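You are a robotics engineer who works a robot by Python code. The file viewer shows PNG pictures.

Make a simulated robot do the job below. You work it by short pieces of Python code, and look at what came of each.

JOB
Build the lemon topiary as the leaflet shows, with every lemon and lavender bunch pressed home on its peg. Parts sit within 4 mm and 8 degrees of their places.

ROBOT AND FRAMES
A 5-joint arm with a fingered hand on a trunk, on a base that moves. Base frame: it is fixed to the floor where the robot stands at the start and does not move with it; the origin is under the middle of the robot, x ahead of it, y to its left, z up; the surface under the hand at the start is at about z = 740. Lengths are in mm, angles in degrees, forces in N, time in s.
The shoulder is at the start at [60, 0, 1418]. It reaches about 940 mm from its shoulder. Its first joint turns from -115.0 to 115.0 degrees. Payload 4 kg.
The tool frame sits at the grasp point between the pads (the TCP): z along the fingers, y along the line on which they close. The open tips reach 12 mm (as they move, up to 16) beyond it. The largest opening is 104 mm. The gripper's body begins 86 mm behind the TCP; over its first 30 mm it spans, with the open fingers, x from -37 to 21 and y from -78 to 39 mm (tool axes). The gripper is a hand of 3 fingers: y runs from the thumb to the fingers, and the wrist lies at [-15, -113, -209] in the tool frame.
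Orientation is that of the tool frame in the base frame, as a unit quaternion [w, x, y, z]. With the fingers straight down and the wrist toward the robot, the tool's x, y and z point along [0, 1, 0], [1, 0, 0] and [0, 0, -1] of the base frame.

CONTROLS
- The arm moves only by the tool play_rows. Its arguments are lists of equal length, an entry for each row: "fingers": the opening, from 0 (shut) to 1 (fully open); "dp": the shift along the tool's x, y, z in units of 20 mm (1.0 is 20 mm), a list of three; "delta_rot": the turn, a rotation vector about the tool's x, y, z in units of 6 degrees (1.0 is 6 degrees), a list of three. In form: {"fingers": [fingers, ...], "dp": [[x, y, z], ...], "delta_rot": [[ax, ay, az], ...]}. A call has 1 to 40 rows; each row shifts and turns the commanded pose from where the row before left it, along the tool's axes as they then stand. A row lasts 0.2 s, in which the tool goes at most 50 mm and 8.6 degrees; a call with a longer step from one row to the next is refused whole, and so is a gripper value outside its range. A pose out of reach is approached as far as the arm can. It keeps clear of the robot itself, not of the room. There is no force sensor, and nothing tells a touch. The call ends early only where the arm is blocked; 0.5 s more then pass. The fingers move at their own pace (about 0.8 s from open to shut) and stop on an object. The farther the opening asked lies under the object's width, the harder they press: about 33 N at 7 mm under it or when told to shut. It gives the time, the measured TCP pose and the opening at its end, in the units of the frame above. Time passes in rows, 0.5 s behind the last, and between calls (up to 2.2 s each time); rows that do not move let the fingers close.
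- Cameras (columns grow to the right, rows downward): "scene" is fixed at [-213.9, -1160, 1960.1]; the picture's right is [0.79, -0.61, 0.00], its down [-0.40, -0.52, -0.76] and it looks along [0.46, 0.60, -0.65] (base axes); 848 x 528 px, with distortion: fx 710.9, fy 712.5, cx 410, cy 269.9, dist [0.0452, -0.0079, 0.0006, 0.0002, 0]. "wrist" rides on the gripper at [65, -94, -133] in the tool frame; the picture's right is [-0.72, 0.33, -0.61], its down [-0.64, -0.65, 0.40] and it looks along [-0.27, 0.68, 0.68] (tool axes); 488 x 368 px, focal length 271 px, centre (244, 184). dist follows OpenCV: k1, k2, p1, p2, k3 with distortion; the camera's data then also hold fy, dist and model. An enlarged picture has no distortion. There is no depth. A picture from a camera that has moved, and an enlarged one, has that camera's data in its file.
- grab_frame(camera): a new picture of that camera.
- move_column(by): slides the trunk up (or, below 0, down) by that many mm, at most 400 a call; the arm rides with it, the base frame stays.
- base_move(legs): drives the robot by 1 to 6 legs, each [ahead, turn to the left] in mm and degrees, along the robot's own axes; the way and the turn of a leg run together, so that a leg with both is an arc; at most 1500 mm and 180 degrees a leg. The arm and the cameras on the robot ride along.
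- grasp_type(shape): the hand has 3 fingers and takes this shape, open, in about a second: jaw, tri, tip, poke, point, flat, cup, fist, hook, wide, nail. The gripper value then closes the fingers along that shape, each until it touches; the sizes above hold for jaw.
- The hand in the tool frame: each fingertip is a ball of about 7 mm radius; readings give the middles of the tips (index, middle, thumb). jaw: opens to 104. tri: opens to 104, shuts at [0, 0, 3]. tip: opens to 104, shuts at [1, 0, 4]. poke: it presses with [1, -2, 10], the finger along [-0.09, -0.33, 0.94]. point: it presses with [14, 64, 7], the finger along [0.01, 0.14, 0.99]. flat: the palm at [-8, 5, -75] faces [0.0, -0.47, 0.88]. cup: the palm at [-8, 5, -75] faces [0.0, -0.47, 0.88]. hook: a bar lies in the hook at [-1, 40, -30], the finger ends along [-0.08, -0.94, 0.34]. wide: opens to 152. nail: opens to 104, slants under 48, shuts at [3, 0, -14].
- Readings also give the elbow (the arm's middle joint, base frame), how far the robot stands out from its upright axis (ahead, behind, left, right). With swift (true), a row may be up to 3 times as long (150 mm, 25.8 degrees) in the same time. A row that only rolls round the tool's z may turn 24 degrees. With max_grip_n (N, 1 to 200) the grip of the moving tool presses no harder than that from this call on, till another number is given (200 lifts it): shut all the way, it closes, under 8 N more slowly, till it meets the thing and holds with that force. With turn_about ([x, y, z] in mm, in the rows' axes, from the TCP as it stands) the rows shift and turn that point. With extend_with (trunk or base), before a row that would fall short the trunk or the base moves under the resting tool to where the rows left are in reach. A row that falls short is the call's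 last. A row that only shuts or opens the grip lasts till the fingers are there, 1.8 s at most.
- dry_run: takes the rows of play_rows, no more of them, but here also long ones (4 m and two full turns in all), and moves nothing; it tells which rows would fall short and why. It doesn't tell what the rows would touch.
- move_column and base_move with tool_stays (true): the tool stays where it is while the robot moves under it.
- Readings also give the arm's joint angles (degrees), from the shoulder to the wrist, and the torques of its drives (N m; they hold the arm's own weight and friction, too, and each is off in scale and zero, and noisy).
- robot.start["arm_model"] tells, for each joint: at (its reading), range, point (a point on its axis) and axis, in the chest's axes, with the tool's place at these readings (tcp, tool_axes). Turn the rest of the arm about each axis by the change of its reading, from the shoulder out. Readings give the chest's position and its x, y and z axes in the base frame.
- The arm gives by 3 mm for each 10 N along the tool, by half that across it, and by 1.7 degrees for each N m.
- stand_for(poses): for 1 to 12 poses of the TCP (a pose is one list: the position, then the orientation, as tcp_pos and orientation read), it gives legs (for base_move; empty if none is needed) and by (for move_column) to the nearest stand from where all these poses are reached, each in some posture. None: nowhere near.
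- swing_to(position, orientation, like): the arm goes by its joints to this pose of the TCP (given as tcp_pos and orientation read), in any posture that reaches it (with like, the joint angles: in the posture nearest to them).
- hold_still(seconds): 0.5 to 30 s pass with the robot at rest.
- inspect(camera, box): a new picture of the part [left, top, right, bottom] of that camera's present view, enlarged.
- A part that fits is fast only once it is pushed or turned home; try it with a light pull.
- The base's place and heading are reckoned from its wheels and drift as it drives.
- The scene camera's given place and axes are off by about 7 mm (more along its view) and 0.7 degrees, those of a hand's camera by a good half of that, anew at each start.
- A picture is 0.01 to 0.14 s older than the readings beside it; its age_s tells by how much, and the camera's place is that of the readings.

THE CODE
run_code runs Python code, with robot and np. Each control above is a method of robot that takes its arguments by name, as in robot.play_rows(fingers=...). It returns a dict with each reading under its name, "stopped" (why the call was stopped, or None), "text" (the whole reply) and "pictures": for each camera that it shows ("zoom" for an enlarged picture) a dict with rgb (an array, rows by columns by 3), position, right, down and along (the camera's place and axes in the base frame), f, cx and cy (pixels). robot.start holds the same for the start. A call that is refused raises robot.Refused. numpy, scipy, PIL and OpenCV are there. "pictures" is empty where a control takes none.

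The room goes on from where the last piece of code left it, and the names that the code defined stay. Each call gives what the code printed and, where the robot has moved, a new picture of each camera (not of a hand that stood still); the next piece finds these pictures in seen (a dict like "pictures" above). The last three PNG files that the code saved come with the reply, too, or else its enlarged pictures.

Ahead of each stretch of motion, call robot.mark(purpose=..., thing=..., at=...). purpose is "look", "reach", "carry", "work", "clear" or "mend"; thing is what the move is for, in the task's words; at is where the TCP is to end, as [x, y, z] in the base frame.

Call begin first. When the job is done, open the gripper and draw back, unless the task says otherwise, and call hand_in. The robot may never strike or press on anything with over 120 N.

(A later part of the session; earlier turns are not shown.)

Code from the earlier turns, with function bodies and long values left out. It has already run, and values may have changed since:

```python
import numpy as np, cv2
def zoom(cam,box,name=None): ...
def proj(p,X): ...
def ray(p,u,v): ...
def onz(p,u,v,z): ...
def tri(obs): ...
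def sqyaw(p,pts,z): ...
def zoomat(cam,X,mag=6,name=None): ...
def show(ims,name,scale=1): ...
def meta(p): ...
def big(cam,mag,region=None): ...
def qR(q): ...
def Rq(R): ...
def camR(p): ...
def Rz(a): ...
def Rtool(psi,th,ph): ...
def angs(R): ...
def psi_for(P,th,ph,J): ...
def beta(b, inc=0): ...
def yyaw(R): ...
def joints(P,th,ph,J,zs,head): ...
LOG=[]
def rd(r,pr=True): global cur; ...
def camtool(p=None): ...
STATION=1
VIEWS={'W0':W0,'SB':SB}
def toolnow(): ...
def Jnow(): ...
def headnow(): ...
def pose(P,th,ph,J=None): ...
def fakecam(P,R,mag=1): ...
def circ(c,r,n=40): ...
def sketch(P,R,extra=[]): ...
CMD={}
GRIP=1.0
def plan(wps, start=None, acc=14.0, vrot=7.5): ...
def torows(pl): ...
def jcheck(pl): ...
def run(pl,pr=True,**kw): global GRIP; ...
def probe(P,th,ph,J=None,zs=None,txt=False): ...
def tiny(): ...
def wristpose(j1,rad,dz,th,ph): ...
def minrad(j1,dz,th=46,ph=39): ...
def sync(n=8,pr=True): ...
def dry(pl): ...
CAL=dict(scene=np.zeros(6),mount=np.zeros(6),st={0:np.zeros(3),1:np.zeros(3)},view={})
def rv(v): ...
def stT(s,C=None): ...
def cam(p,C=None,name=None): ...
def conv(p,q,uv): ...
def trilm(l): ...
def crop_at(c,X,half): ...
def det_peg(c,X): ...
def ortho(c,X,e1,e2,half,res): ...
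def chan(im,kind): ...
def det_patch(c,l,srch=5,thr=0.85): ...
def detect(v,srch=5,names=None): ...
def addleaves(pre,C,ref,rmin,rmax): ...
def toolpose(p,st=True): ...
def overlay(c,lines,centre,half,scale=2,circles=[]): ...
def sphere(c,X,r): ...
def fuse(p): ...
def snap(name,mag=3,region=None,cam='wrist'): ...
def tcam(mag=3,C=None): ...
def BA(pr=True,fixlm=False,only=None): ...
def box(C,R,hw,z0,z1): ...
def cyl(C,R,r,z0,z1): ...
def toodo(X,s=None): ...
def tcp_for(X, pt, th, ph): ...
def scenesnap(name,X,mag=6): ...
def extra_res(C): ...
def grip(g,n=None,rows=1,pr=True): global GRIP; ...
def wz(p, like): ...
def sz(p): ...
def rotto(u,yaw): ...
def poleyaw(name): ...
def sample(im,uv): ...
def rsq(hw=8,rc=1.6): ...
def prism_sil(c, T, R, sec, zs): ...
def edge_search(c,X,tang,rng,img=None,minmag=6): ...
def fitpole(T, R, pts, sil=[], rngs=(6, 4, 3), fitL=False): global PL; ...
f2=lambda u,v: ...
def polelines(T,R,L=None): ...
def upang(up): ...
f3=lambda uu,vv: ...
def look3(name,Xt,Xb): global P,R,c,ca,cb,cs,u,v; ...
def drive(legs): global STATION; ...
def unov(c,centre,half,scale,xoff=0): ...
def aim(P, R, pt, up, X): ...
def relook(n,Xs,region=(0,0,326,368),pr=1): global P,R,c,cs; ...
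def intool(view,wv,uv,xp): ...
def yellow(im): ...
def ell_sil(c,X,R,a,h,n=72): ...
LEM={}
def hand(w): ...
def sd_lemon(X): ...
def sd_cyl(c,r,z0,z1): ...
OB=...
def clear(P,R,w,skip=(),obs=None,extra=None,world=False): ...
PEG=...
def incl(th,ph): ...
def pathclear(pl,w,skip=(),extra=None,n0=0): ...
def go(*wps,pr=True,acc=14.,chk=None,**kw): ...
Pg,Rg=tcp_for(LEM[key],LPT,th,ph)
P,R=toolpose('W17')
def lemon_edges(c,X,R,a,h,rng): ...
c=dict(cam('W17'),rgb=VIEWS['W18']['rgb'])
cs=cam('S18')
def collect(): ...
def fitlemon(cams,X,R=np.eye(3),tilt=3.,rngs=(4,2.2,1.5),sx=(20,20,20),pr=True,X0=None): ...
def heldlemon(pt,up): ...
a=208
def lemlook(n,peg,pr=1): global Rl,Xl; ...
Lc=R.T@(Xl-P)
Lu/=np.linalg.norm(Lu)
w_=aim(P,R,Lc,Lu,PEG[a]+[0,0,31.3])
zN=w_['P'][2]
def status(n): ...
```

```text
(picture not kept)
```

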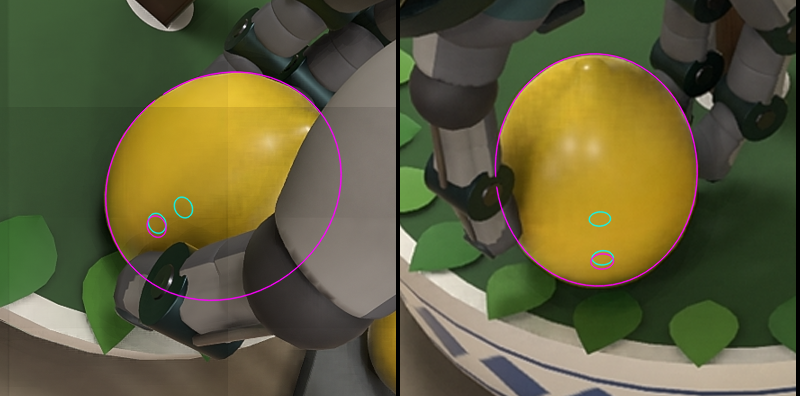

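```python
for i in range(3):
    r=rd(robot.hold_still(seconds=0.5),False);print(cur['joint torques'],cur['tcp_pos'])
for l in LOG[-18:-3]: print(l['t'],l['joint torques'],l['joint angles'][1:6])
```

```text
[-1.22, -18.25, 0.88, -0.94, 0.09, -1.33, 0.16] [442.5, -66.2, 842.2]
[-1.15, -18.73, 0.87, -0.92, 0.09, -1.36, 0.15] [442.5, -66.2, 842.2]
[-1.26, -18.51, 1.03, -1.01, 0.09, -1.43, 0.16] [442.5, -66.2, 842.2]
42.1 [-0.77, -17.64, 0.79, -1.09, 0.1, -0.75, 0.04] [97.1, 0.0, 96.4, 0.0, -51.3]
43.6 [-1.19, -17.49, 0.95, -1.37, 0.11, -0.77, 0.06] [97.0, 0.0, 96.5, 0.0, -51.4]
47.1 [-1.09, -15.89, 0.89, -0.49, 0.08, -0.79, 0.13] [86.0, 0.0, 117.4, 0.0, -62.4]
48.6 [-1.42, -16.75, 0.84, -1.49, 0.04, -1.08, 0.13] [89.1, 0.0, 113.7, 0.0, -61.7]
49.2 [-1.08, -11.91, 0.94, -1.01, 0.1, 0.48, -0.07] [89.4, 0.0, 113.4, 0.0, -61.8]
50.1 [-1.25, -15.81, 0.86, 0.04, 0.06, -0.8, 0.07] [88.7, 0.0, 114.2, 0.0, -61.9]
50.9 [-1.46, -16.56, 0.91, 0.02, 0.08, -0.67, 0.1] [86.5, 0.0, 116.7, 0.0, -62.2]
51.9 [-1.34, -15.75, 0.77, -0.58, 0.07, -0.48, 0.08] [89.0, 0.0, 113.8, 0.0, -61.9]
52.7 [-1.14, -10.25, 0.74, -1.35, 0.1, 1.19, -0.07] [89.5, 0.0, 113.1, 0.0, -61.6]
53.6 [-0.15, -15.01, 0.8, -0.13, 0.09, -0.58, 0.02] [89.1, 0.0, 113.7, 0.0, -61.8]
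54.3 [-0.7, -16.07, 0.92, -0.09, 0.09, -0.55, 0.05] [89.2, 0.0, 113.7, 0.0, -61.8]
55.2 [-0.89, -16.37, 1.0, 0.04, 0.06, -0.8, 0.01] [88.6, 0.0, 114.4, 0.0, -62.0]
56.1 [-1.34, -16.47, 0.83, -0.29, 0.11, -0.68, 0.11] [86.4, 0.0, 116.7, 0.0, -62.2]
58.0 [-1.52, -14.01, 0.86, -1.09, 0.09, -0.14, 0.08] [88.8, 0.0, 113.4, 0.0, -60.4]
58.6 [-1.24, -18.32, 0.92, -0.2, 0.1, -1.17, 0.11] [88.5, 0.0, 113.7, 0.0, -60.4]
at 60 s; pictures: scene, wrist
```

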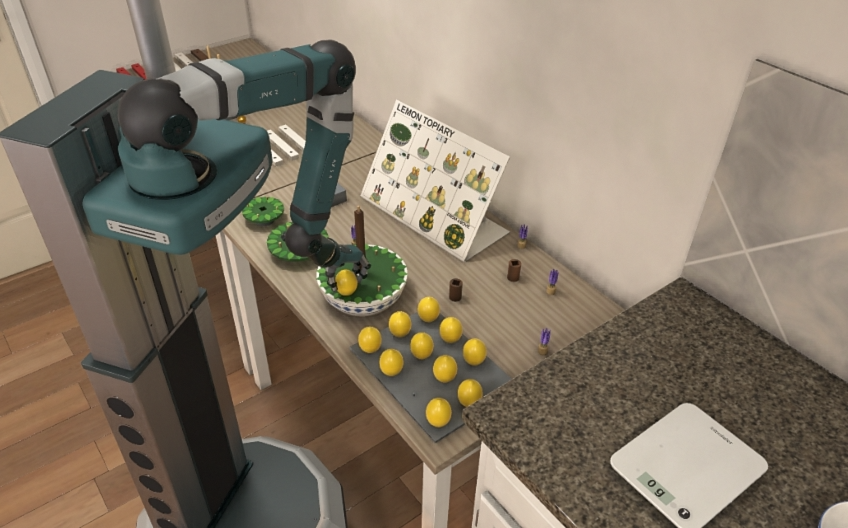

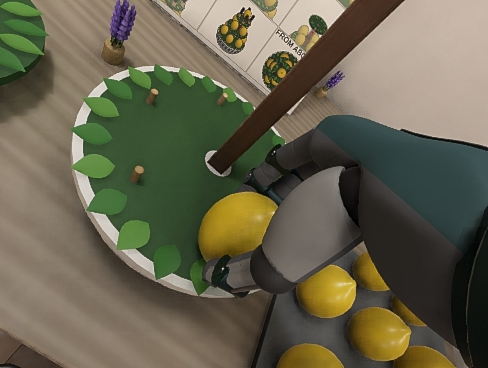

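```python
def station_fit(): BA(pr=0,fixlm=True,only=[v for v in VIEWS if VIEWS[v]['cam']=='wrist' and VIEWS[v]['st']==STATION][-12:])
station_fit();print(CAL['st'][STATION])
def relook(n,Xs,region=(0,0,326,368),pr=1):
    global c,cs,P,R
    snap('W%s'%n,3,region);nd=detect('W%s'%n);scenesnap('S%s'%n,Xs);station_fit()
    P,R=toolpose('W%s'%n);c=cam('W%s'%n);cs=cam('S%s'%n)
    if pr: print('W%s'%n,nd,'marks; view',CAL['view'].get('W%s'%n),'hand-cmd',toodo(P)-CMD['P'])
LPT=np.array([-2.0,0.6,3.0]);FF=np.array([0.0,1.0,-0.6]);NV=25;OPEN=0.6
def lemon_done(name,peg):
    OB['on%s'%name]=sd_lemon(peg+[0,0,31.3]);OB.pop('peg%s'%name,None)
def lemon_fetch(key,peg,th,ph,pre=None,zc=900,name=None,via=[],up=70):
    global Lc,Lu,NV
    Pg,Rg=tcp_for(LEM[key],LPT,th,ph)
    robot.mark(purpose='reach',thing='lemon',at=Pg.tolist())
    go(*(pre or []),dict(P=Pg+[0,0,90],th=th,ph=ph,b=45,g=0.62),dict(P=Pg,v=22),chk=dict(w=64,skip=['lem%d%d'%key],min=0))
    grip(0,15,rows=2)
    if not 38<cur['grip_width']<50: raise Exception('odd grip')
    del OB['lem%d%d'%key]
    Lc=np.array([-2.4,0.3,2.2]);Lu=Rg.T@np.array([0,0,1.])
    Ph,Rh=tcp_for(peg+[0,0,14+4.5+31.3],Lc,th,ph);Ph=Ph+FF
    robot.mark(purpose='carry',thing='lemon',at=Ph.tolist())
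    go(dict(P=np.r_[Pg[:2],zc],b=60,v=32),*via,dict(P=np.r_[Ph[:2],max(zc,Ph[2]+30)],b=30),dict(P=Ph,v=18),chk=dict(w=46,extra=heldlemon(Lc,Lu),skip=['tray','table'],min=1))
    NV+=1;lemlook(NV,peg)
def lemon_press(peg,depth=5.,bias=(0.4,0.3)):
    global Lc,Lu,NV,zN
    Lc=R.T@(Xl-P);lean=np.degrees(Rl[:2,2])-bias;u=np.r_[np.radians(lean)*0.7,1];Lu=R.T@u/np.linalg.norm(u)
    if np.linalg.norm((Xl-peg)[:2])>5 or np.linalg.norm(lean)>8: raise Exception('look first')
    w_=aim(P,R,Lc,Lu,peg+[0,0,31.3]);zN=w_['P'][2];h=CMD['P'][2]-zN
    robot.mark(purpose='work',thing='lemon',at=w_['P'].tolist())
    pl=plan([dict(w_,P=w_['P']+[0,0,h-2],v=3,b=1),dict(P=w_['P']+[0,0,9],v=4,b=1),dict(P=w_['P']-[0,0,depth],v=6)],acc=8)
    pl+=[pl[-1]]+[pose(w_['P']-[0,0,z],w_['th'],w_['ph'])+(0,w_['th'],w_['ph']) for z in(2.5,0.4)]
    assert dry(pl).startswith('every');run(pl)
    NV+=1;lemlook(NV,peg)
def letgo(thing='lemon',g=0.6,dz=-0.6):
    robot.mark(purpose='clear',thing=thing,at=CMD['P'].tolist())
    if dz: run([pose(CMD['P']+[0,0,dz],CMD['th'],CMD['ph'])+(g,CMD['th'],CMD['ph'])]*2,pr=False)
    else: grip(g,pr=False)
letgo();print(cur['grip_width']);lemon_done(208,PEG[208])
lemon_fetch((0,3),PEG[148],53,0,pre=[dict(d=(0,0,70),b=25,v=28)],zc=905,via=[dict(P=(385,-100,925),b=90)])
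```

```text
[ 0.03 -0.29 -0.08]
63.7
clear [(5.0, 'on208', 'ttip', 0), (9.4, 'pole', 'imid', 0), (20.6, 'lem13', 'idist', 59)] of 60
t 65.4 rows 18 P [ 412.92 -460.25  779.93] err [-0.33 -0.26 -0.38] ang [-47.07  52.93  -0.33] aerr [-0.02 -0.07 -0.33] grip 65.3 tq [-1.0, -17.85, -2.8, -0.77, 0.09] 
t 66.9 grip 44.4 [[5.6, 27.8, 4.9], [-11.1, 29.8, 4.0], [0.8, -32.3, 3.0]] None
clear [(2.2, 'peg148', 'held', 70), (12.9, 'bowl', 'held', 70), (14.6, 'pole', 'mmid', 62)] of 71
Traceback (most recent call last):
  File "code62", line 40, in <module>
    lemon_fetch((0,3),PEG[148],53,0,pre=[dict(d=(0,0,70),b=25,v=28)],zc=905,via=[dict(P=(385,-100,925),b=90)])
    ~~~~~~~~~~~^^^^^^^^^^^^^^^^^^^^^^^^^^^^^^^^^^^^^^^^^^^^^^^^^^^^^^^^^^^^^^^^^^^^^^^^^^^^^^^^^^^^^^^^^^^^^^^
  File "code62", line 23, in lemon_fetch
    go(dict(P=np.r_[Pg[:2],zc],b=60,v=32),*via,dict(P=np.r_[Ph[:2],max(zc,Ph[2]+30)],b=30),dict(P=Ph,v=18),chk=dict(w=46,extra=heldlemon(Lc,Lu),skip=['tray','table'],min=1))
    ~~^^^^^^^^^^^^^^^^^^^^^^^^^^^^^^^^^^^^^^^^^^^^^^^^^^^^^^^^^^^^^^^^^^^^^^^^^^^^^^^^^^^^^^^^^^^^^^^^^^^^^^^^^^^^^^^^^^^^^^^^^^^^^^^^^^^^^^^^^^^^^^^^^^^^^^^^^^^^^^^^^^^^^^^
  File "code50", line 16, in go
    if not tx.startswith('every'): raise Exception('dry run: '+tx)
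                                   ^^^^^^^^^^^^^^^^^^^^^^^^^^^^^^^
Exception: dry run: would fall short: row 13, 14, 15, 16 (row 13: the arm would meet the robot's body; short by 32.0 mm and 6.0 degrees; another posture of the arm reaches the last pose; with extend_with the robot looks for a place from which the rows are in reach)
at 67 s; pictures: scene, wrist
```

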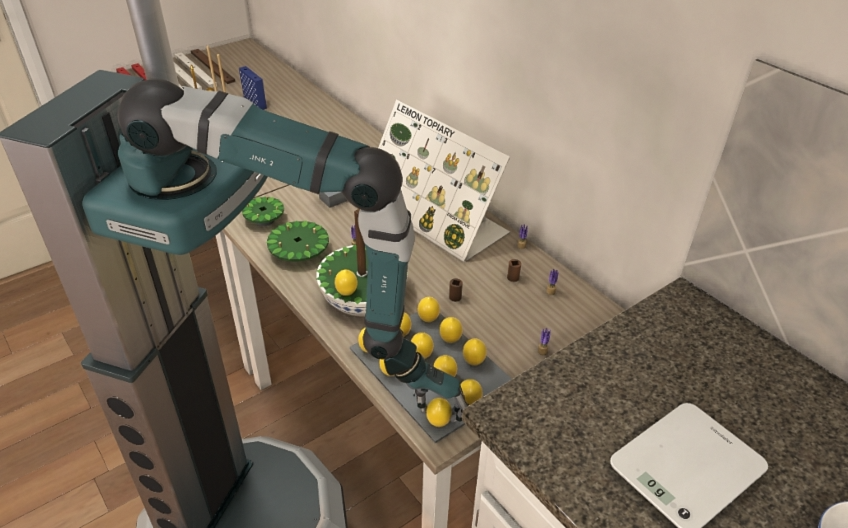

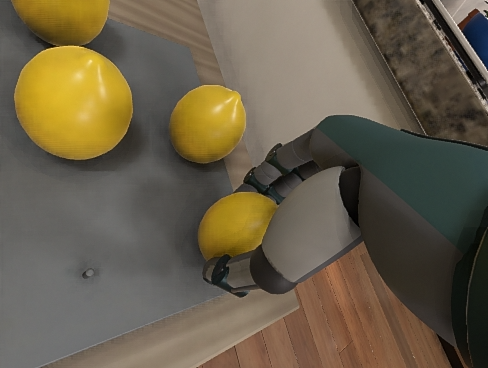

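```python
def pick_route(routes,chk,acc=14.):
    log=[]
    for wps in routes:
        fine=plan([dict(w_,v=min(w_.get('v',42),10)) for w_ in wps],acc=acc)
        cl=pathclear(fine,**{k:v for k,v in chk.items() if k!='min'})
        if cl[0][0]<chk.get('min',3): log.append(cl[0]);continue
        pl=plan(wps,acc=acc)
        if not jcheck(pl)[0]: log.append(jcheck(pl));continue
        tx=dry(pl)
        if tx.startswith('every'): print('route',len(log),cl);return pl
        log.append(tx[:80])
    raise Exception('no route: %s'%log)
def lemon_pick(key,th,ph,pres):
    global Pg,Rg
    Pg,Rg=tcp_for(LEM[key],LPT,th,ph)
    pl=pick_route([pre+[dict(P=Pg+[0,0,90],th=th,ph=ph,b=45,g=0.62),dict(P=Pg,v=22)] for pre in pres],dict(w=64,skip=['lem%d%d'%key],min=2))
    robot.mark(purpose='reach',thing='lemon',at=Pg.tolist())
    run(pl);grip(0,15,rows=2)
    if not 38<cur['grip_width']<50: raise Exception('odd grip')
    del OB['lem%d%d'%key]
def lemon_carry(peg,name,vias,zc=905,zh=None):
    global Lc,Lu,NV
    th,ph=CMD['th'],CMD['ph'];Lc=LPT+[-.4,-.3,-.8];Lu=Rg.T@np.array([0,0,1.])
    Ph,Rh=tcp_for(peg+[0,0,14+4.5+31.3],Lc,th,ph);Ph=Ph+FF
    pl=pick_route([[dict(P=np.r_[Pg[:2],zc],b=60,v=32)]+via+[dict(P=np.r_[Ph[:2],zh or Ph[2]+55],b=30),dict(P=Ph,v=18)] for via in vias],dict(w=46,extra=heldlemon(Lc,Lu),skip=['tray','table','peg%s'%name],min=4))
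    robot.mark(purpose='carry',thing='lemon',at=Ph.tolist())
    run(pl);NV+=1;lemlook(NV,peg)
lemon_carry(PEG[148],148,[[dict(P=(x,-95,z),b=60)] for x,z in[(415,922),(422,920),(428,918)]],zh=922)
```

```text
Traceback (most recent call last):
  File "code63", line 29, in <module>
    lemon_carry(PEG[148],148,[[dict(P=(x,-95,z),b=60)] for x,z in[(415,922),(422,920),(428,918)]],zh=922)
    ~~~~~~~~~~~^^^^^^^^^^^^^^^^^^^^^^^^^^^^^^^^^^^^^^^^^^^^^^^^^^^^^^^^^^^^^^^^^^^^^^^^^^^^^^^^^^^^^^^^^^
  File "code63", line 26, in lemon_carry
    pl=pick_route([[dict(P=np.r_[Pg[:2],zc],b=60,v=32)]+via+[dict(P=np.r_[Ph[:2],zh or Ph[2]+55],b=30),dict(P=Ph,v=18)] for via in vias],dict(w=46,extra=heldlemon(Lc,Lu),skip=['tray','table','peg%s'%name],min=4))
  File "code63", line 13, in pick_route
    raise Exception('no route: %s'%log)
Exception: no route: ["would fall short: row 13, 14 (row 13: the arm would meet the robot's body; short", (3.7, 'pole', 'mmid', 49), (1.4, 'pole', 'mmid', 48)]
at 67 s; pictures: scene, wrist
```

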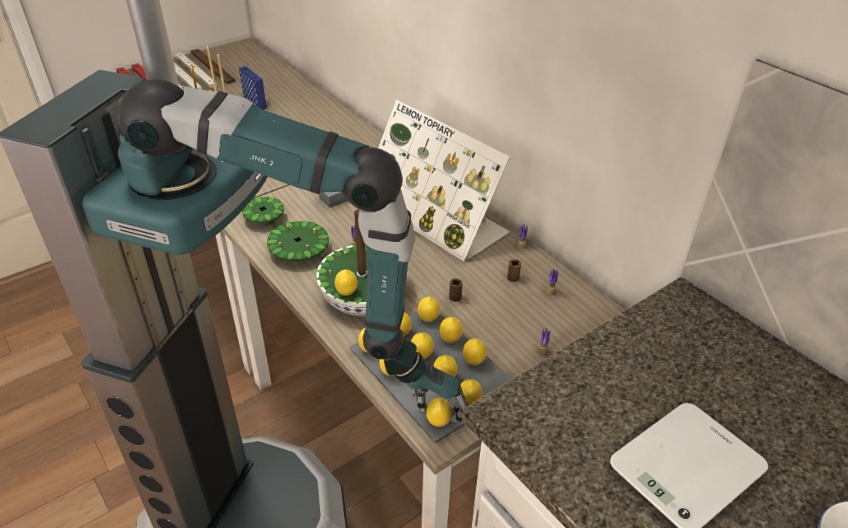

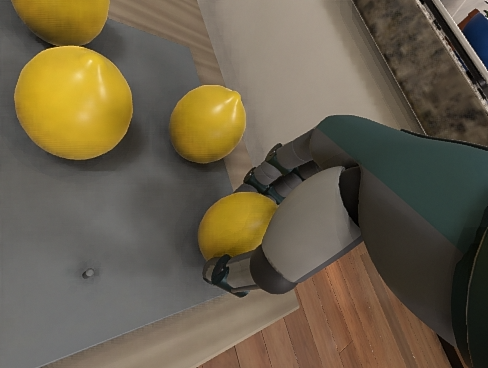

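```python
def column(by):
    r=rd(robot.move_column(by=by),False);sync(4,False);print('t',cur['t'],'chest',cur['chest position'],'cmd',CMD['P'],angs(CMD['R']),r['stopped'],cur['grip_width'])
robot.mark(purpose='carry',thing='lemon',at=(CMD['P']+[0,0,55]).tolist())
column(55)
lemon_carry(PEG[148],148,[[dict(P=(x,-120,z),b=60),dict(P=(x2,-30,z),b=40)] for x,x2,z in[(405,408,925),(412,415,922)]],zc=890,zh=915)
```

```text
t 68.1 chest [54.9, -85.2, 1473.6] cmd [ 412.84 -459.96  835.07] [-46.99  53.01   0.02] None 44.1
route 0 [(13.0, 'bowl', 'held', 55), (22.1, 'pole', 'mmid', 47), (25.5, 'on208', 'held', 41)]
t 72.3 rows 18 P [443.03  11.38 862.12] err [-0.57 -0.71  2.02] ang [20.09 52.9  -0.23] aerr [-0.16 -0.11 -0.25] grip 43.9 tq [-1.16, -16.85, -1.02, -0.72, 0.1] 
W26 25 marks; view [-0.32 -0.69 -0.05  0.03 -0.05 -0.04] hand-cmd [ 0.11 -0.85  1.85]
lemon [445.34   7.33 860.29] lean [ 1.07 -0.16] bottom [444.74   7.42 828.3 ] sd [0.06 0.06 0.08 0.37 0.4 ] [36, 56] res 0.09
bottom-peg [-0.12 -0.67 19.6 ] centre-peg [ 0.48 -0.76 51.59] in tool [-3.25  0.36  1.66] [-0.01  0.02 -1.  ]
at 72 s; pictures: scene, wrist, t.png, z1.png
```

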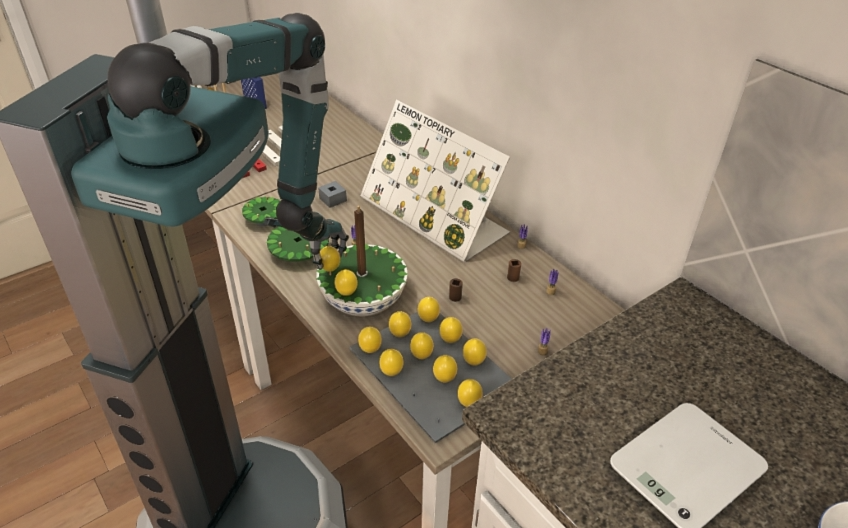

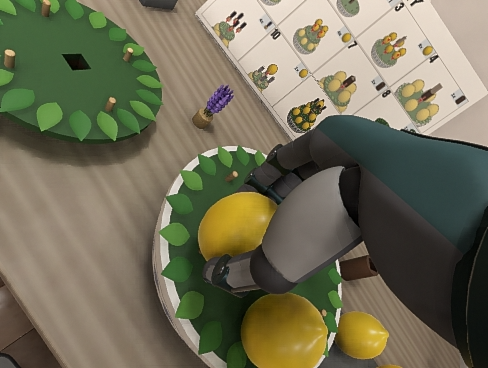

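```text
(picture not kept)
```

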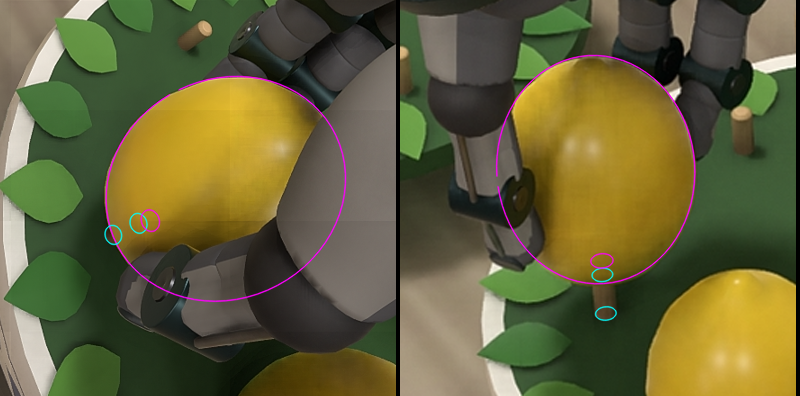

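```python
lemon_press(PEG[148],bias=(0.8,0.6))
```

```text
t 74.6 rows 10 P [442.58  12.28 840.63] err [-0.49 -0.55  1.25] ang [20.41 53.   -0.93] aerr [-0.02 -0.01 -0.02] grip 44.3 tq [0.22, -15.49, -0.58, -0.27, -0.04] 
W27 21 marks; view [ 0.48 -0.54  0.32 -0.01 -0.12  0.01] hand-cmd [ 0.63 -0.89  1.83]
lemon [444.92   8.05 839.99] lean [0.43 0.89] bottom [444.68   7.55 808.  ] sd [0.06 0.06 0.08 0.36 0.41] [35, 50] res 0.08
bottom-peg [-0.18 -0.54 -0.7 ] centre-peg [ 0.06 -0.05 31.29] in tool [-2.98 -0.11  1.25] [ 0.    0.01 -1.  ]
at 75 s; pictures: scene, wrist, t.png, z1.png
```

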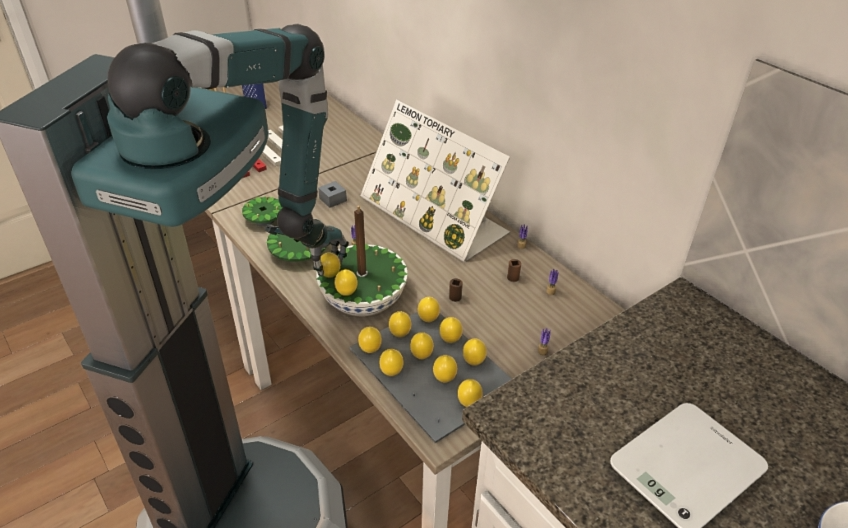

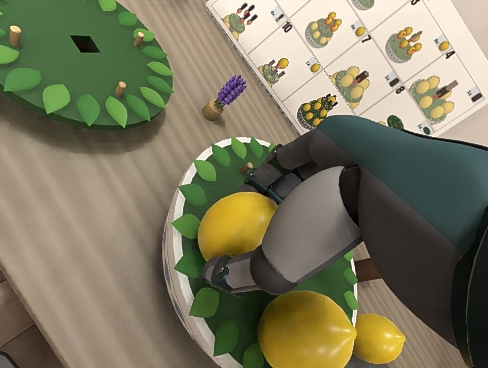

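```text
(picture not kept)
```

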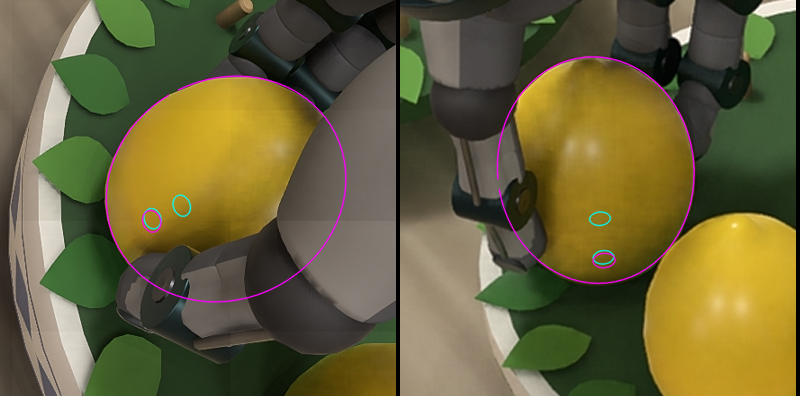

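```python
def pull(dz,look):
    global NV
    robot.mark(purpose='work',thing=look[0],at=(CMD['P']+[0,0,dz]).tolist())
    run([pose(CMD['P']+[0,0,dz*k],CMD['th'],CMD['ph'])+(GRIP,CMD['th'],CMD['ph']) for k in(.5,1)])
    NV+=1;look[1](NV,look[2])
pull(1.9,('lemon',lemlook,PEG[148]))
```

```text
t 75.1 rows 2 P [442.08  12.41 841.01] err [-0.98 -0.42 -0.27] ang [20.48 52.99 -0.87] aerr [ 0.07 -0.02  0.04] grip 44.0 tq [-1.51, -15.03, 0.6, -0.33, 0.1] 
W28 21 marks; view [ 0.52 -0.43  0.23 -0.   -0.12  0.01] hand-cmd [ 0.24 -0.6   0.25]
lemon [444.94   8.12 839.97] lean [0.57 0.82] bottom [444.63   7.66 807.98] sd [0.06 0.06 0.08 0.41 0.42] [35, 51] res 0.09
bottom-peg [-0.24 -0.43 -0.72] centre-peg [ 0.08  0.02 31.27] in tool [-3.25  0.26  1.59] [ 0.    0.02 -1.  ]
at 75 s; pictures: scene, wrist, t.png, z1.png
```

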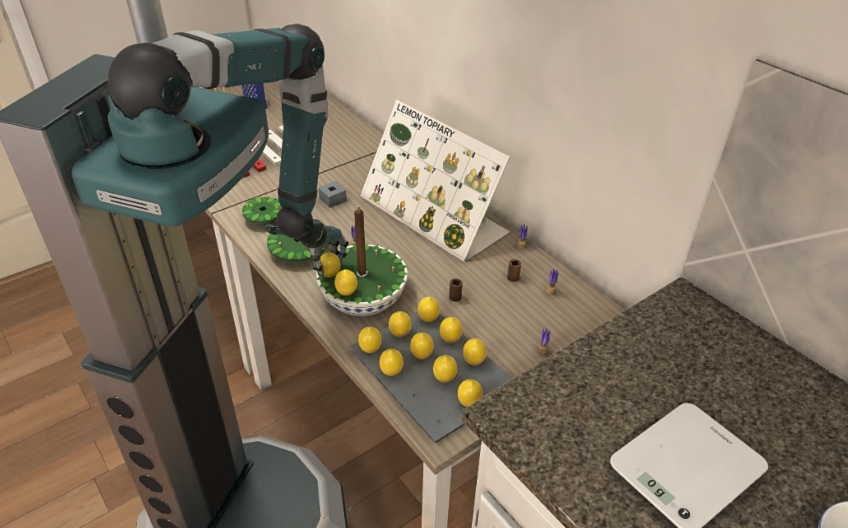

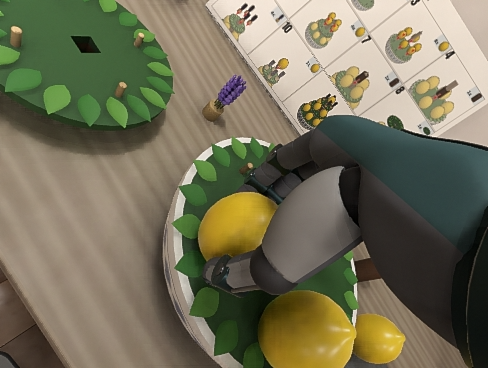

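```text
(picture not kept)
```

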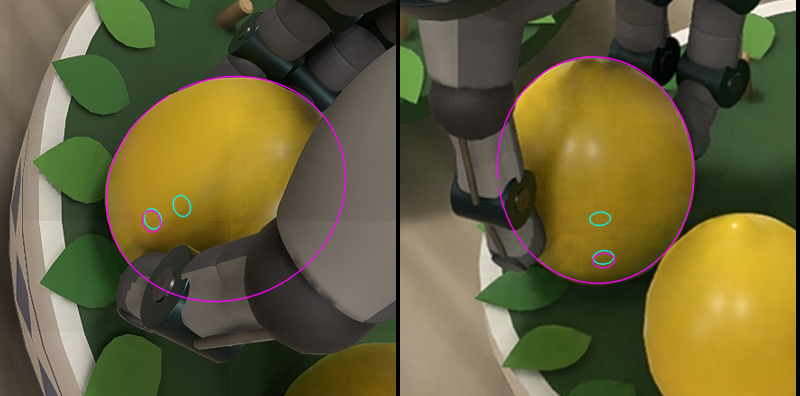

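```python
lemon_done(148,PEG[148])
for th,ph in[(57,-30),(60,-20),(60,-30),(60,0),(55,10),(52,20)]:
    print(th,ph,round(incl(th,ph),1),clear(*tcp_for(PEG[88]+[0,0,31.3],LPT,th,ph),61,skip=['peg88'])[:2],clear(*tcp_for(LEM[1,3],LPT,th,ph),64,skip=['lem13'])[:1])
letgo(dz=0)
lemon_pick((1,3),60,-28,[[dict(d=(0,0,62),b=25,v=28),dict(P=(x,-30,912),b=40),dict(P=(x,-130,912),b=60)] for x in(408,415)])
lemon_carry(PEG[88],88,[[dict(P=(x,-130,925),b=70),dict(P=(x2,y2,925),b=60)] for x,x2,y2 in[(405,405,25),(400,400,30),(410,410,40)]],zh=922)
```

```text
57 -30 7.4 [(4.4, 'on148', 'tdist'), (13.2, 'bowl', 'itip')] [(15.8, 'tray', 'itip')]
60 -20 8.4 [(4.8, 'on148', 'tdist'), (13.3, 'bowl', 'itip')] [(15.9, 'tray', 'itip')]
60 -30 10.1 [(6.7, 'on148', 'tdist'), (11.6, 'bowl', 'itip')] [(14.1, 'tray', 'itip')]
60 0 7.0 [(5.2, 'on148', 'tdist'), (6.7, 'pole', 'wrist')] [(18.2, 'tray', 'itip')]
55 10 2.4 [(4.2, 'on148', 'tdist'), (5.6, 'pole', 'wrist')] [(20.4, 'tray', 'mtip')]
52 20 0.7 [(5.6, 'on148', 'tdist'), (6.7, 'pole', 'wrist')] [(19.4, 'counter', 'mmid')]
route 0 [(6.0, 'on148', 'ttip', 0), (14.5, 'tray', 'itip', 62), (20.5, 'table', 'itip', 62)]
t 80.7 rows 20 P [ 497.6  -460.01  779.5 ] err [-0.3  -0.7  -0.77] ang [-38.26  60.09 -28.16] aerr [-0.27  0.09 -0.16] grip 64.4 tq [-1.38, -19.79, -4.83, -0.66, 0.08] 
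t 82.2 grip 45.0 [[6.1, 27.3, 3.4], [-10.6, 29.4, 4.0], [0.0, -31.3, 3.0]] None
route 0 [(12.9, 'bowl', 'held', 74), (18.4, 'on148', 'ttip', 74), (24.6, 'pole', 'wrist', 74)]
t 87.2 rows 23 P [511.51  47.95 859.2 ] err [-0.03 -1.14 -0.3 ] ang [ 23.78  60.   -28.21] aerr [-0.13 -0.   -0.21] grip 43.2 tq [-0.94, -19.02, -2.96, -0.65, 0.04] 
W29 18 marks; view [-0.18 -0.25  1.15  0.06 -0.04 -0.  ] hand-cmd [-0.23 -1.19  0.87]
lemon [515.41  43.4  857.96] lean [-0.46  1.7 ] bottom [515.67  42.45 825.98] sd [0.08 0.06 0.09 0.5  0.44] [36, 50] res 0.12
bottom-peg [ 1.78 -2.42 17.28] centre-peg [ 1.52 -1.47 49.26] in tool [-4.31  0.74  3.44] [-0.21 -0.15 -0.97]
at 87 s; pictures: scene, wrist, t.png, z1.png
```

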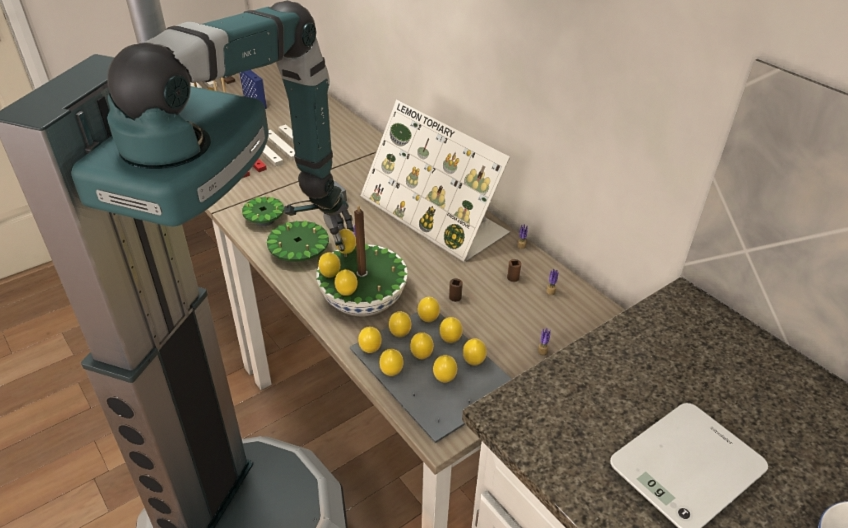

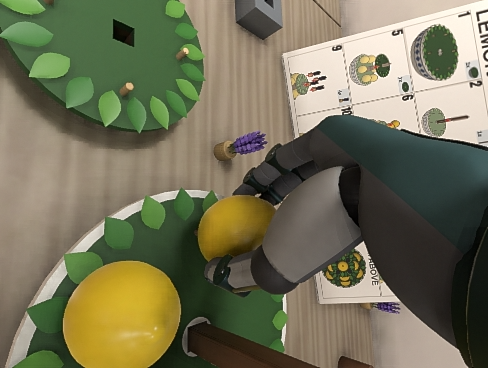

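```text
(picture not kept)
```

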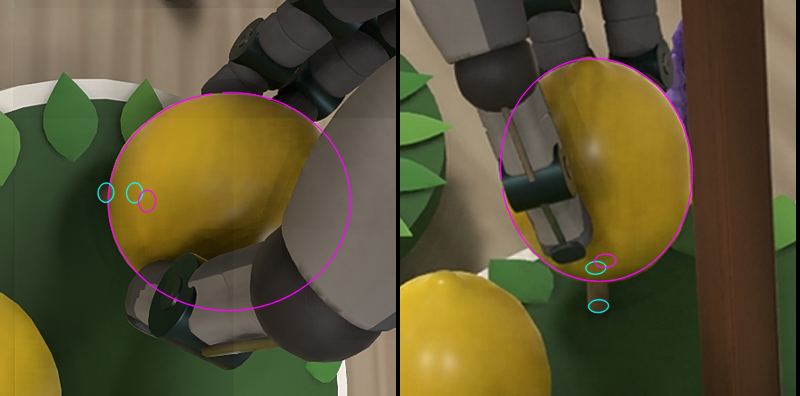

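```python
def lemon_press(peg,depth=5.,bias=(0.6,0.6)):
    global Lc,Lu,NV,zN
    Lc=R.T@(Xl-P);lean=np.degrees(Rl[:2,2])-bias;u=np.r_[np.radians(lean)*0.7,1];Lu=R.T@u/np.linalg.norm(u)
    if np.linalg.norm((Xl-peg)[:2])>5 or np.linalg.norm(lean)>8: raise Exception('look first')
    w_=aim(P,R,Lc,Lu,peg+[0,0,31.3]);zN=w_['P'][2];h=CMD['P'][2]-zN;end=(P[2]-CMD['P'][2])-0.3
    robot.mark(purpose='work',thing='lemon',at=w_['P'].tolist())
    pl=plan([dict(w_,P=w_['P']+[0,0,h-1],v=3,b=.5),dict(P=w_['P']+[0,0,9],v=4,b=1),dict(P=w_['P']+[0,0,end-depth],v=6)],acc=8)
    pl+=[pl[-1]]+[pose(w_['P']+[0,0,z],w_['th'],w_['ph'])+(0,w_['th'],w_['ph']) for z in(end-2,end)]
    assert dry(pl).startswith('every');run(pl)
    NV+=1;lemlook(NV,peg)
lemon_press(PEG[88])
```

```text
t 89.8 rows 12 P [510.12  49.11 841.62] err [-0.03 -1.53 -0.58] ang [ 23.84  60.23 -26.18] aerr [-0.12 -0.13 -0.21] grip 44.0 tq [-0.76, -19.86, -3.36, -0.81, 0.01] 
W30 16 marks; view [ 0.11 -0.71  0.61  0.02 -0.02  0.09] hand-cmd [ 0.15 -1.32  0.37]
lemon [513.92  44.67 840.04] lean [1.06 0.74] bottom [513.33  44.25 808.05] sd [0.07 0.06 0.09 0.45 0.42] [36, 45] res 0.09
bottom-peg [-0.56 -0.62 -0.65] centre-peg [ 0.03 -0.21 31.34] in tool [-4.06  0.46  3.47] [-0.22 -0.14 -0.96]
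at 90 s; pictures: scene, wrist, t.png, z1.png
```

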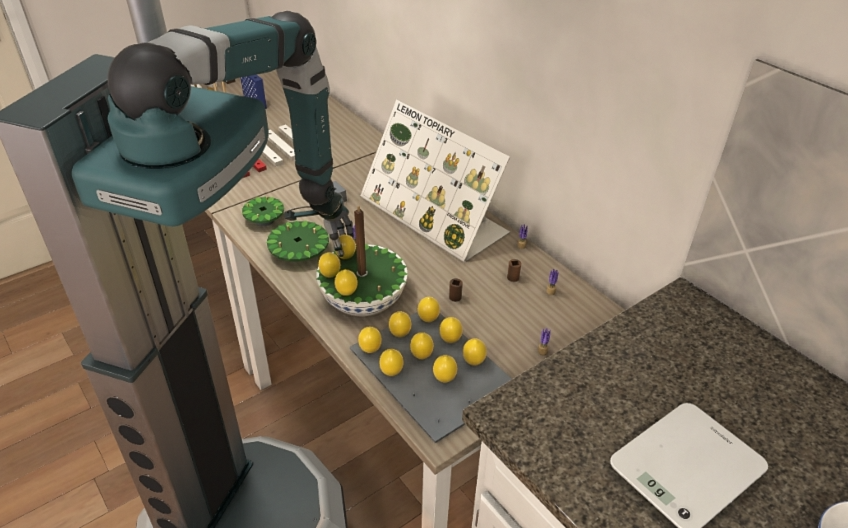

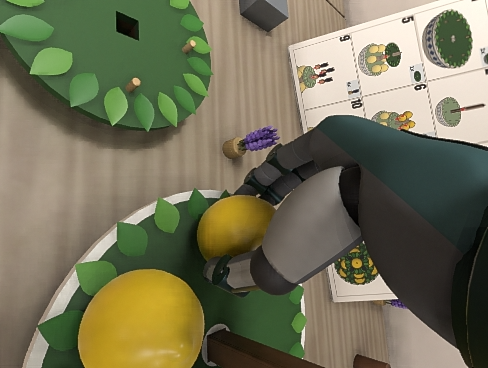

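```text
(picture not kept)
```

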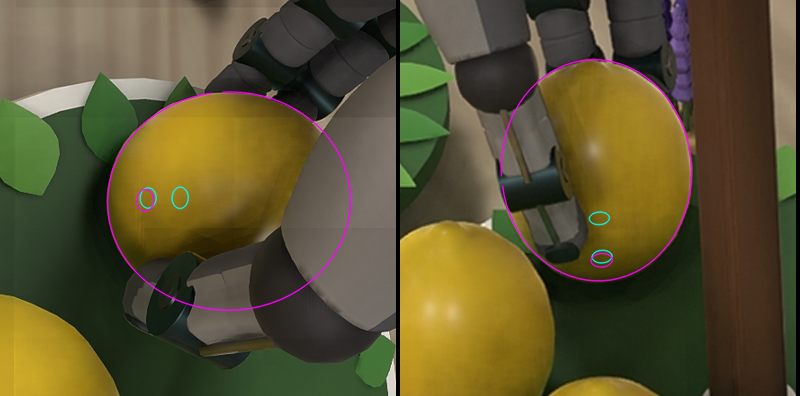

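```python
pull(0.7,('lemon',lemlook,PEG[88]))
```

```text
t 90.4 rows 2 P [509.98  49.03 842.  ] err [-0.17 -1.61 -0.89] ang [ 23.83  60.29 -26.18] aerr [-0.13 -0.06 -0.21] grip 43.7 tq [-1.35, -21.12, -3.19, -1.02, 0.06] 
W31 16 marks; view [ 0.1  -0.45  0.49 -0.01 -0.02  0.1 ] hand-cmd [ 0.01 -1.21 -0.06]
lemon [513.96  44.77 840.01] lean [1.02 0.66] bottom [513.39  44.4  808.01] sd [0.07 0.05 0.08 0.41 0.39] [36, 46] res 0.08
bottom-peg [-0.5  -0.47 -0.69] centre-peg [ 0.07 -0.1  31.31] in tool [-4.09  0.7   3.74] [-0.22 -0.15 -0.96]
at 90 s; pictures: scene, wrist, t.png, z1.png
```

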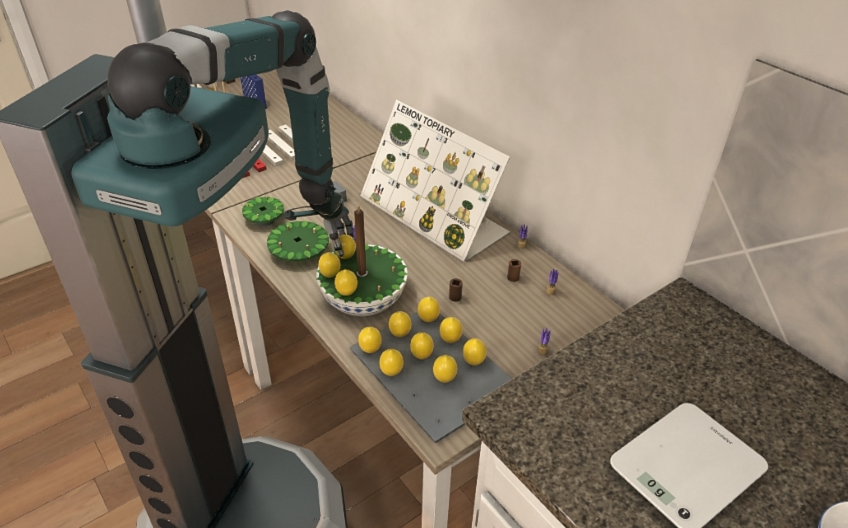

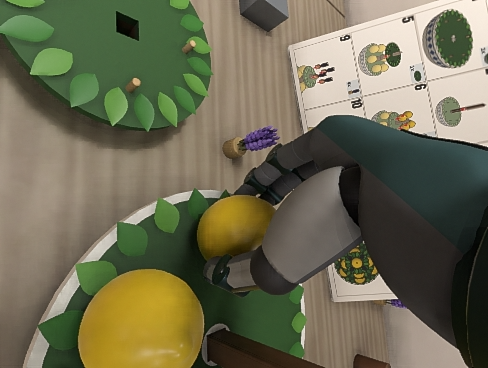

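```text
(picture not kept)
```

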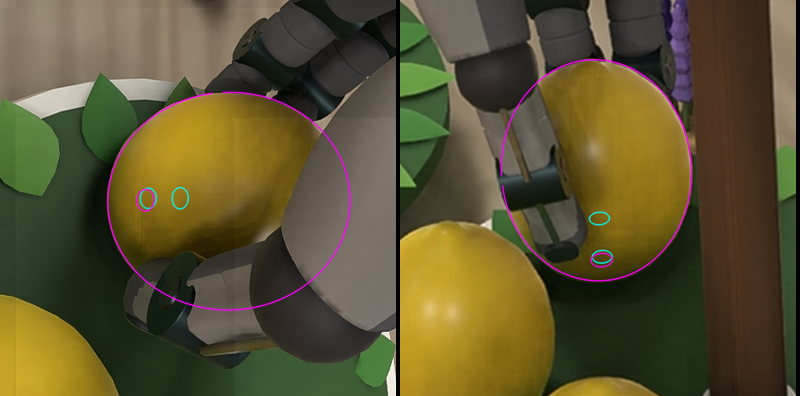

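```python
def lemon_press(peg,depth=5.5,bias=(0.7,0.7),extra=0.15):
    global Lc,Lu,NV,zN
    tq0=np.array(cur['joint torques'])
    Lc=R.T@(Xl-P);lean=np.degrees(Rl[:2,2])-bias;u=np.r_[np.radians(lean)*0.7,1];Lu=R.T@u/np.linalg.norm(u)
    if np.linalg.norm((Xl-peg)[:2])>5 or np.linalg.norm(lean)>8: raise Exception('look first')
    w_=aim(P,R,Lc,Lu,peg+[0,0,31.3]);zN=w_['P'][2];h=CMD['P'][2]-zN;end=(P[2]-CMD['P'][2])+extra
    robot.mark(purpose='work',thing='lemon',at=w_['P'].tolist())
    pl=plan([dict(w_,P=w_['P']+[0,0,h-1],v=3,b=.5),dict(P=w_['P']+[0,0,9],v=4,b=1),dict(P=w_['P']+[0,0,end-depth],v=6)],acc=8)
    pl+=[pl[-1]]+[pose(w_['P']+[0,0,z],w_['th'],w_['ph'])+(0,w_['th'],w_['ph']) for z in(end-2.5,end-.7,end)]
    assert dry(pl).startswith('every');run(pl);print('dtq',(np.array(cur['joint torques'])-tq0)[[0,1,3,5]])
    NV+=1;lemlook(NV,peg)
lemon_done(88,PEG[88])
letgo(dz=-0.7)
lemon_pick((2,2),52,-8,[[dict(d=(0,0,68),b=25,v=28),dict(P=(x,y,915),b=50),dict(P=(x,-130,912),b=70)] for x,y in[(405,30),(400,35),(410,40)]])
lemon_carry(PEG[268],268,[[],[dict(P=(520,-200,910),b=60)]],zc=895,zh=905)
```

```text
route 0 [(6.1, 'on88', 'mtip', 0), (7.3, 'on148', 'ttip', 0), (12.2, 'lem12', 'tdist', 70)]
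t 96.3 rows 21 P [ 583.21 -377.43  781.17] err [ 0.07 -1.96  0.53] ang [-27.04  52.09  -8.1 ] aerr [-0.09  0.09 -0.1 ] grip 64.0 tq [-0.91, -20.2, -4.59, -0.73, 0.07] 
t 97.8 grip 45.1 [[5.5, 28.8, 3.4], [-10.4, 29.3, 4.8], [0.2, -32.0, 2.4]] None
route 0 [(12.9, 'bowl', 'held', 40), (19.4, 'lem12', 'tdist', 0), (22.2, 'on208', 'tdist', 40)]
t 101.1 rows 14 P [ 507.1  -108.23  859.36] err [-0.57 -1.83 -0.52] ang [ 2.4  51.87 -8.24] aerr [-0.15 -0.13 -0.24] grip 44.5 tq [-1.0, -17.97, -1.29, -0.8, 0.12] 
W32 10 marks; view [-0.33  0.47  0.38  0.01 -0.07  0.02] hand-cmd [-0.23 -0.79 -0.2 ]
lemon [ 509.03 -111.24  857.01] lean [0.96 1.46] bottom [ 508.49 -112.06  825.02] sd [0.05 0.04 0.06 0.38 0.36] [38, 60] res 0.08
bottom-peg [ 0.03 -0.75 16.32] centre-peg [ 0.57  0.07 48.31] in tool [-2.65  1.04  2.93] [-0.07  0.04 -1.  ]
at 101 s; pictures: scene, wrist, t.png, z1.png
```

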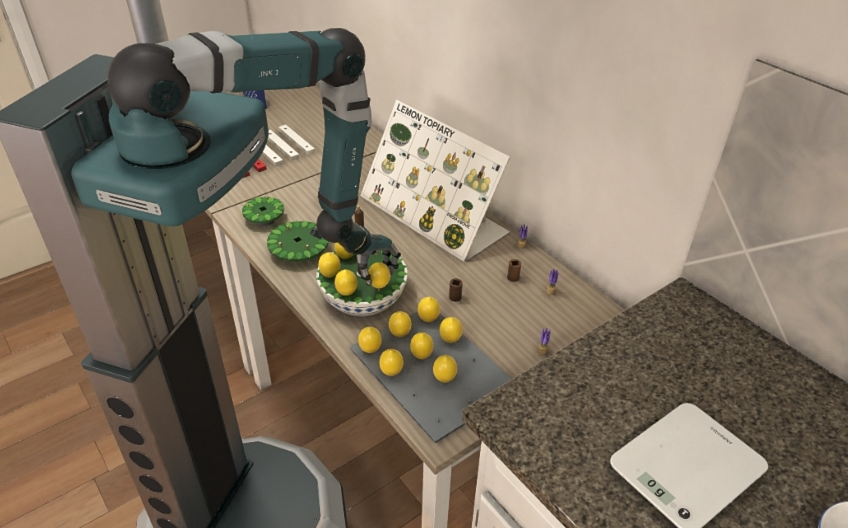

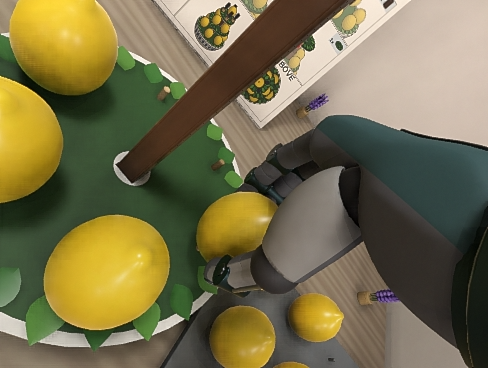

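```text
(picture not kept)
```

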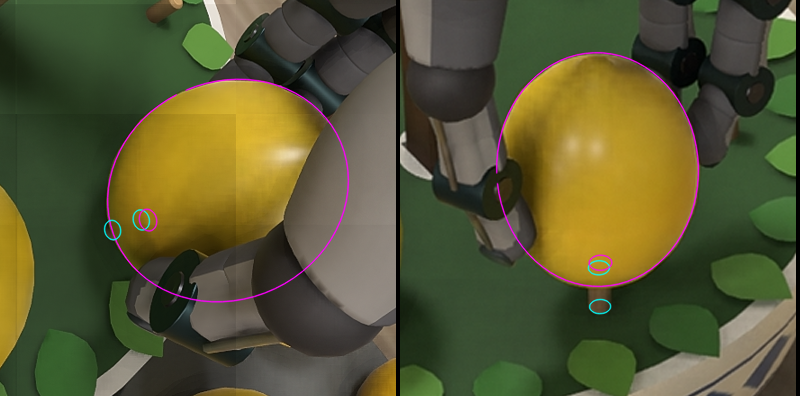

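```python
lemon_press(PEG[268],extra=0.5)
```

```text
t 103.4 rows 11 P [ 506.75 -108.89  843.55] err [-0.38 -2.42  0.36] ang [ 2.36 51.65 -7.23] aerr [-0.09 -0.14 -0.08] grip 43.2 tq [-0.67, -19.52, -1.85, -1.07, 0.08] 
dtq [ 0.33 -1.55 -0.56 -0.27]
W33 6 marks; view [ 0.01  1.03 -0.34  0.03 -0.    0.05] hand-cmd [ 0.16 -0.59 -0.59]
lemon [ 508.38 -111.4   840.08] lean [0.29 1.09] bottom [ 508.22 -112.01  808.08] sd [0.06 0.05 0.07 0.35 0.35] [37, 61] res 0.08
bottom-peg [-0.24 -0.7  -0.62] centre-peg [-0.08 -0.09 31.38] in tool [-2.99  0.56  2.77] [-0.06  0.03 -1.  ]
at 103 s; pictures: scene, wrist, t.png, z1.png
```

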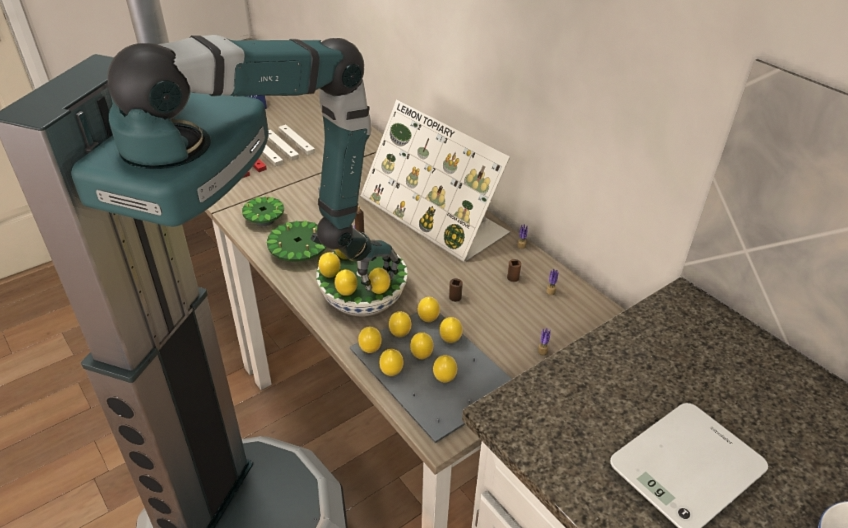

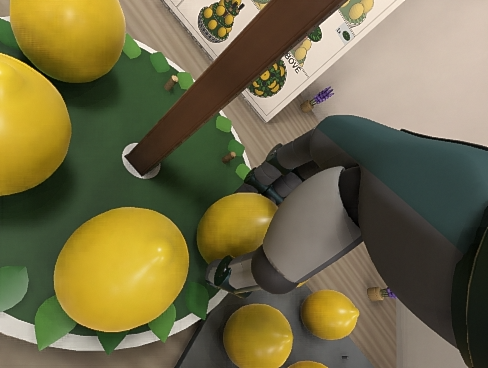

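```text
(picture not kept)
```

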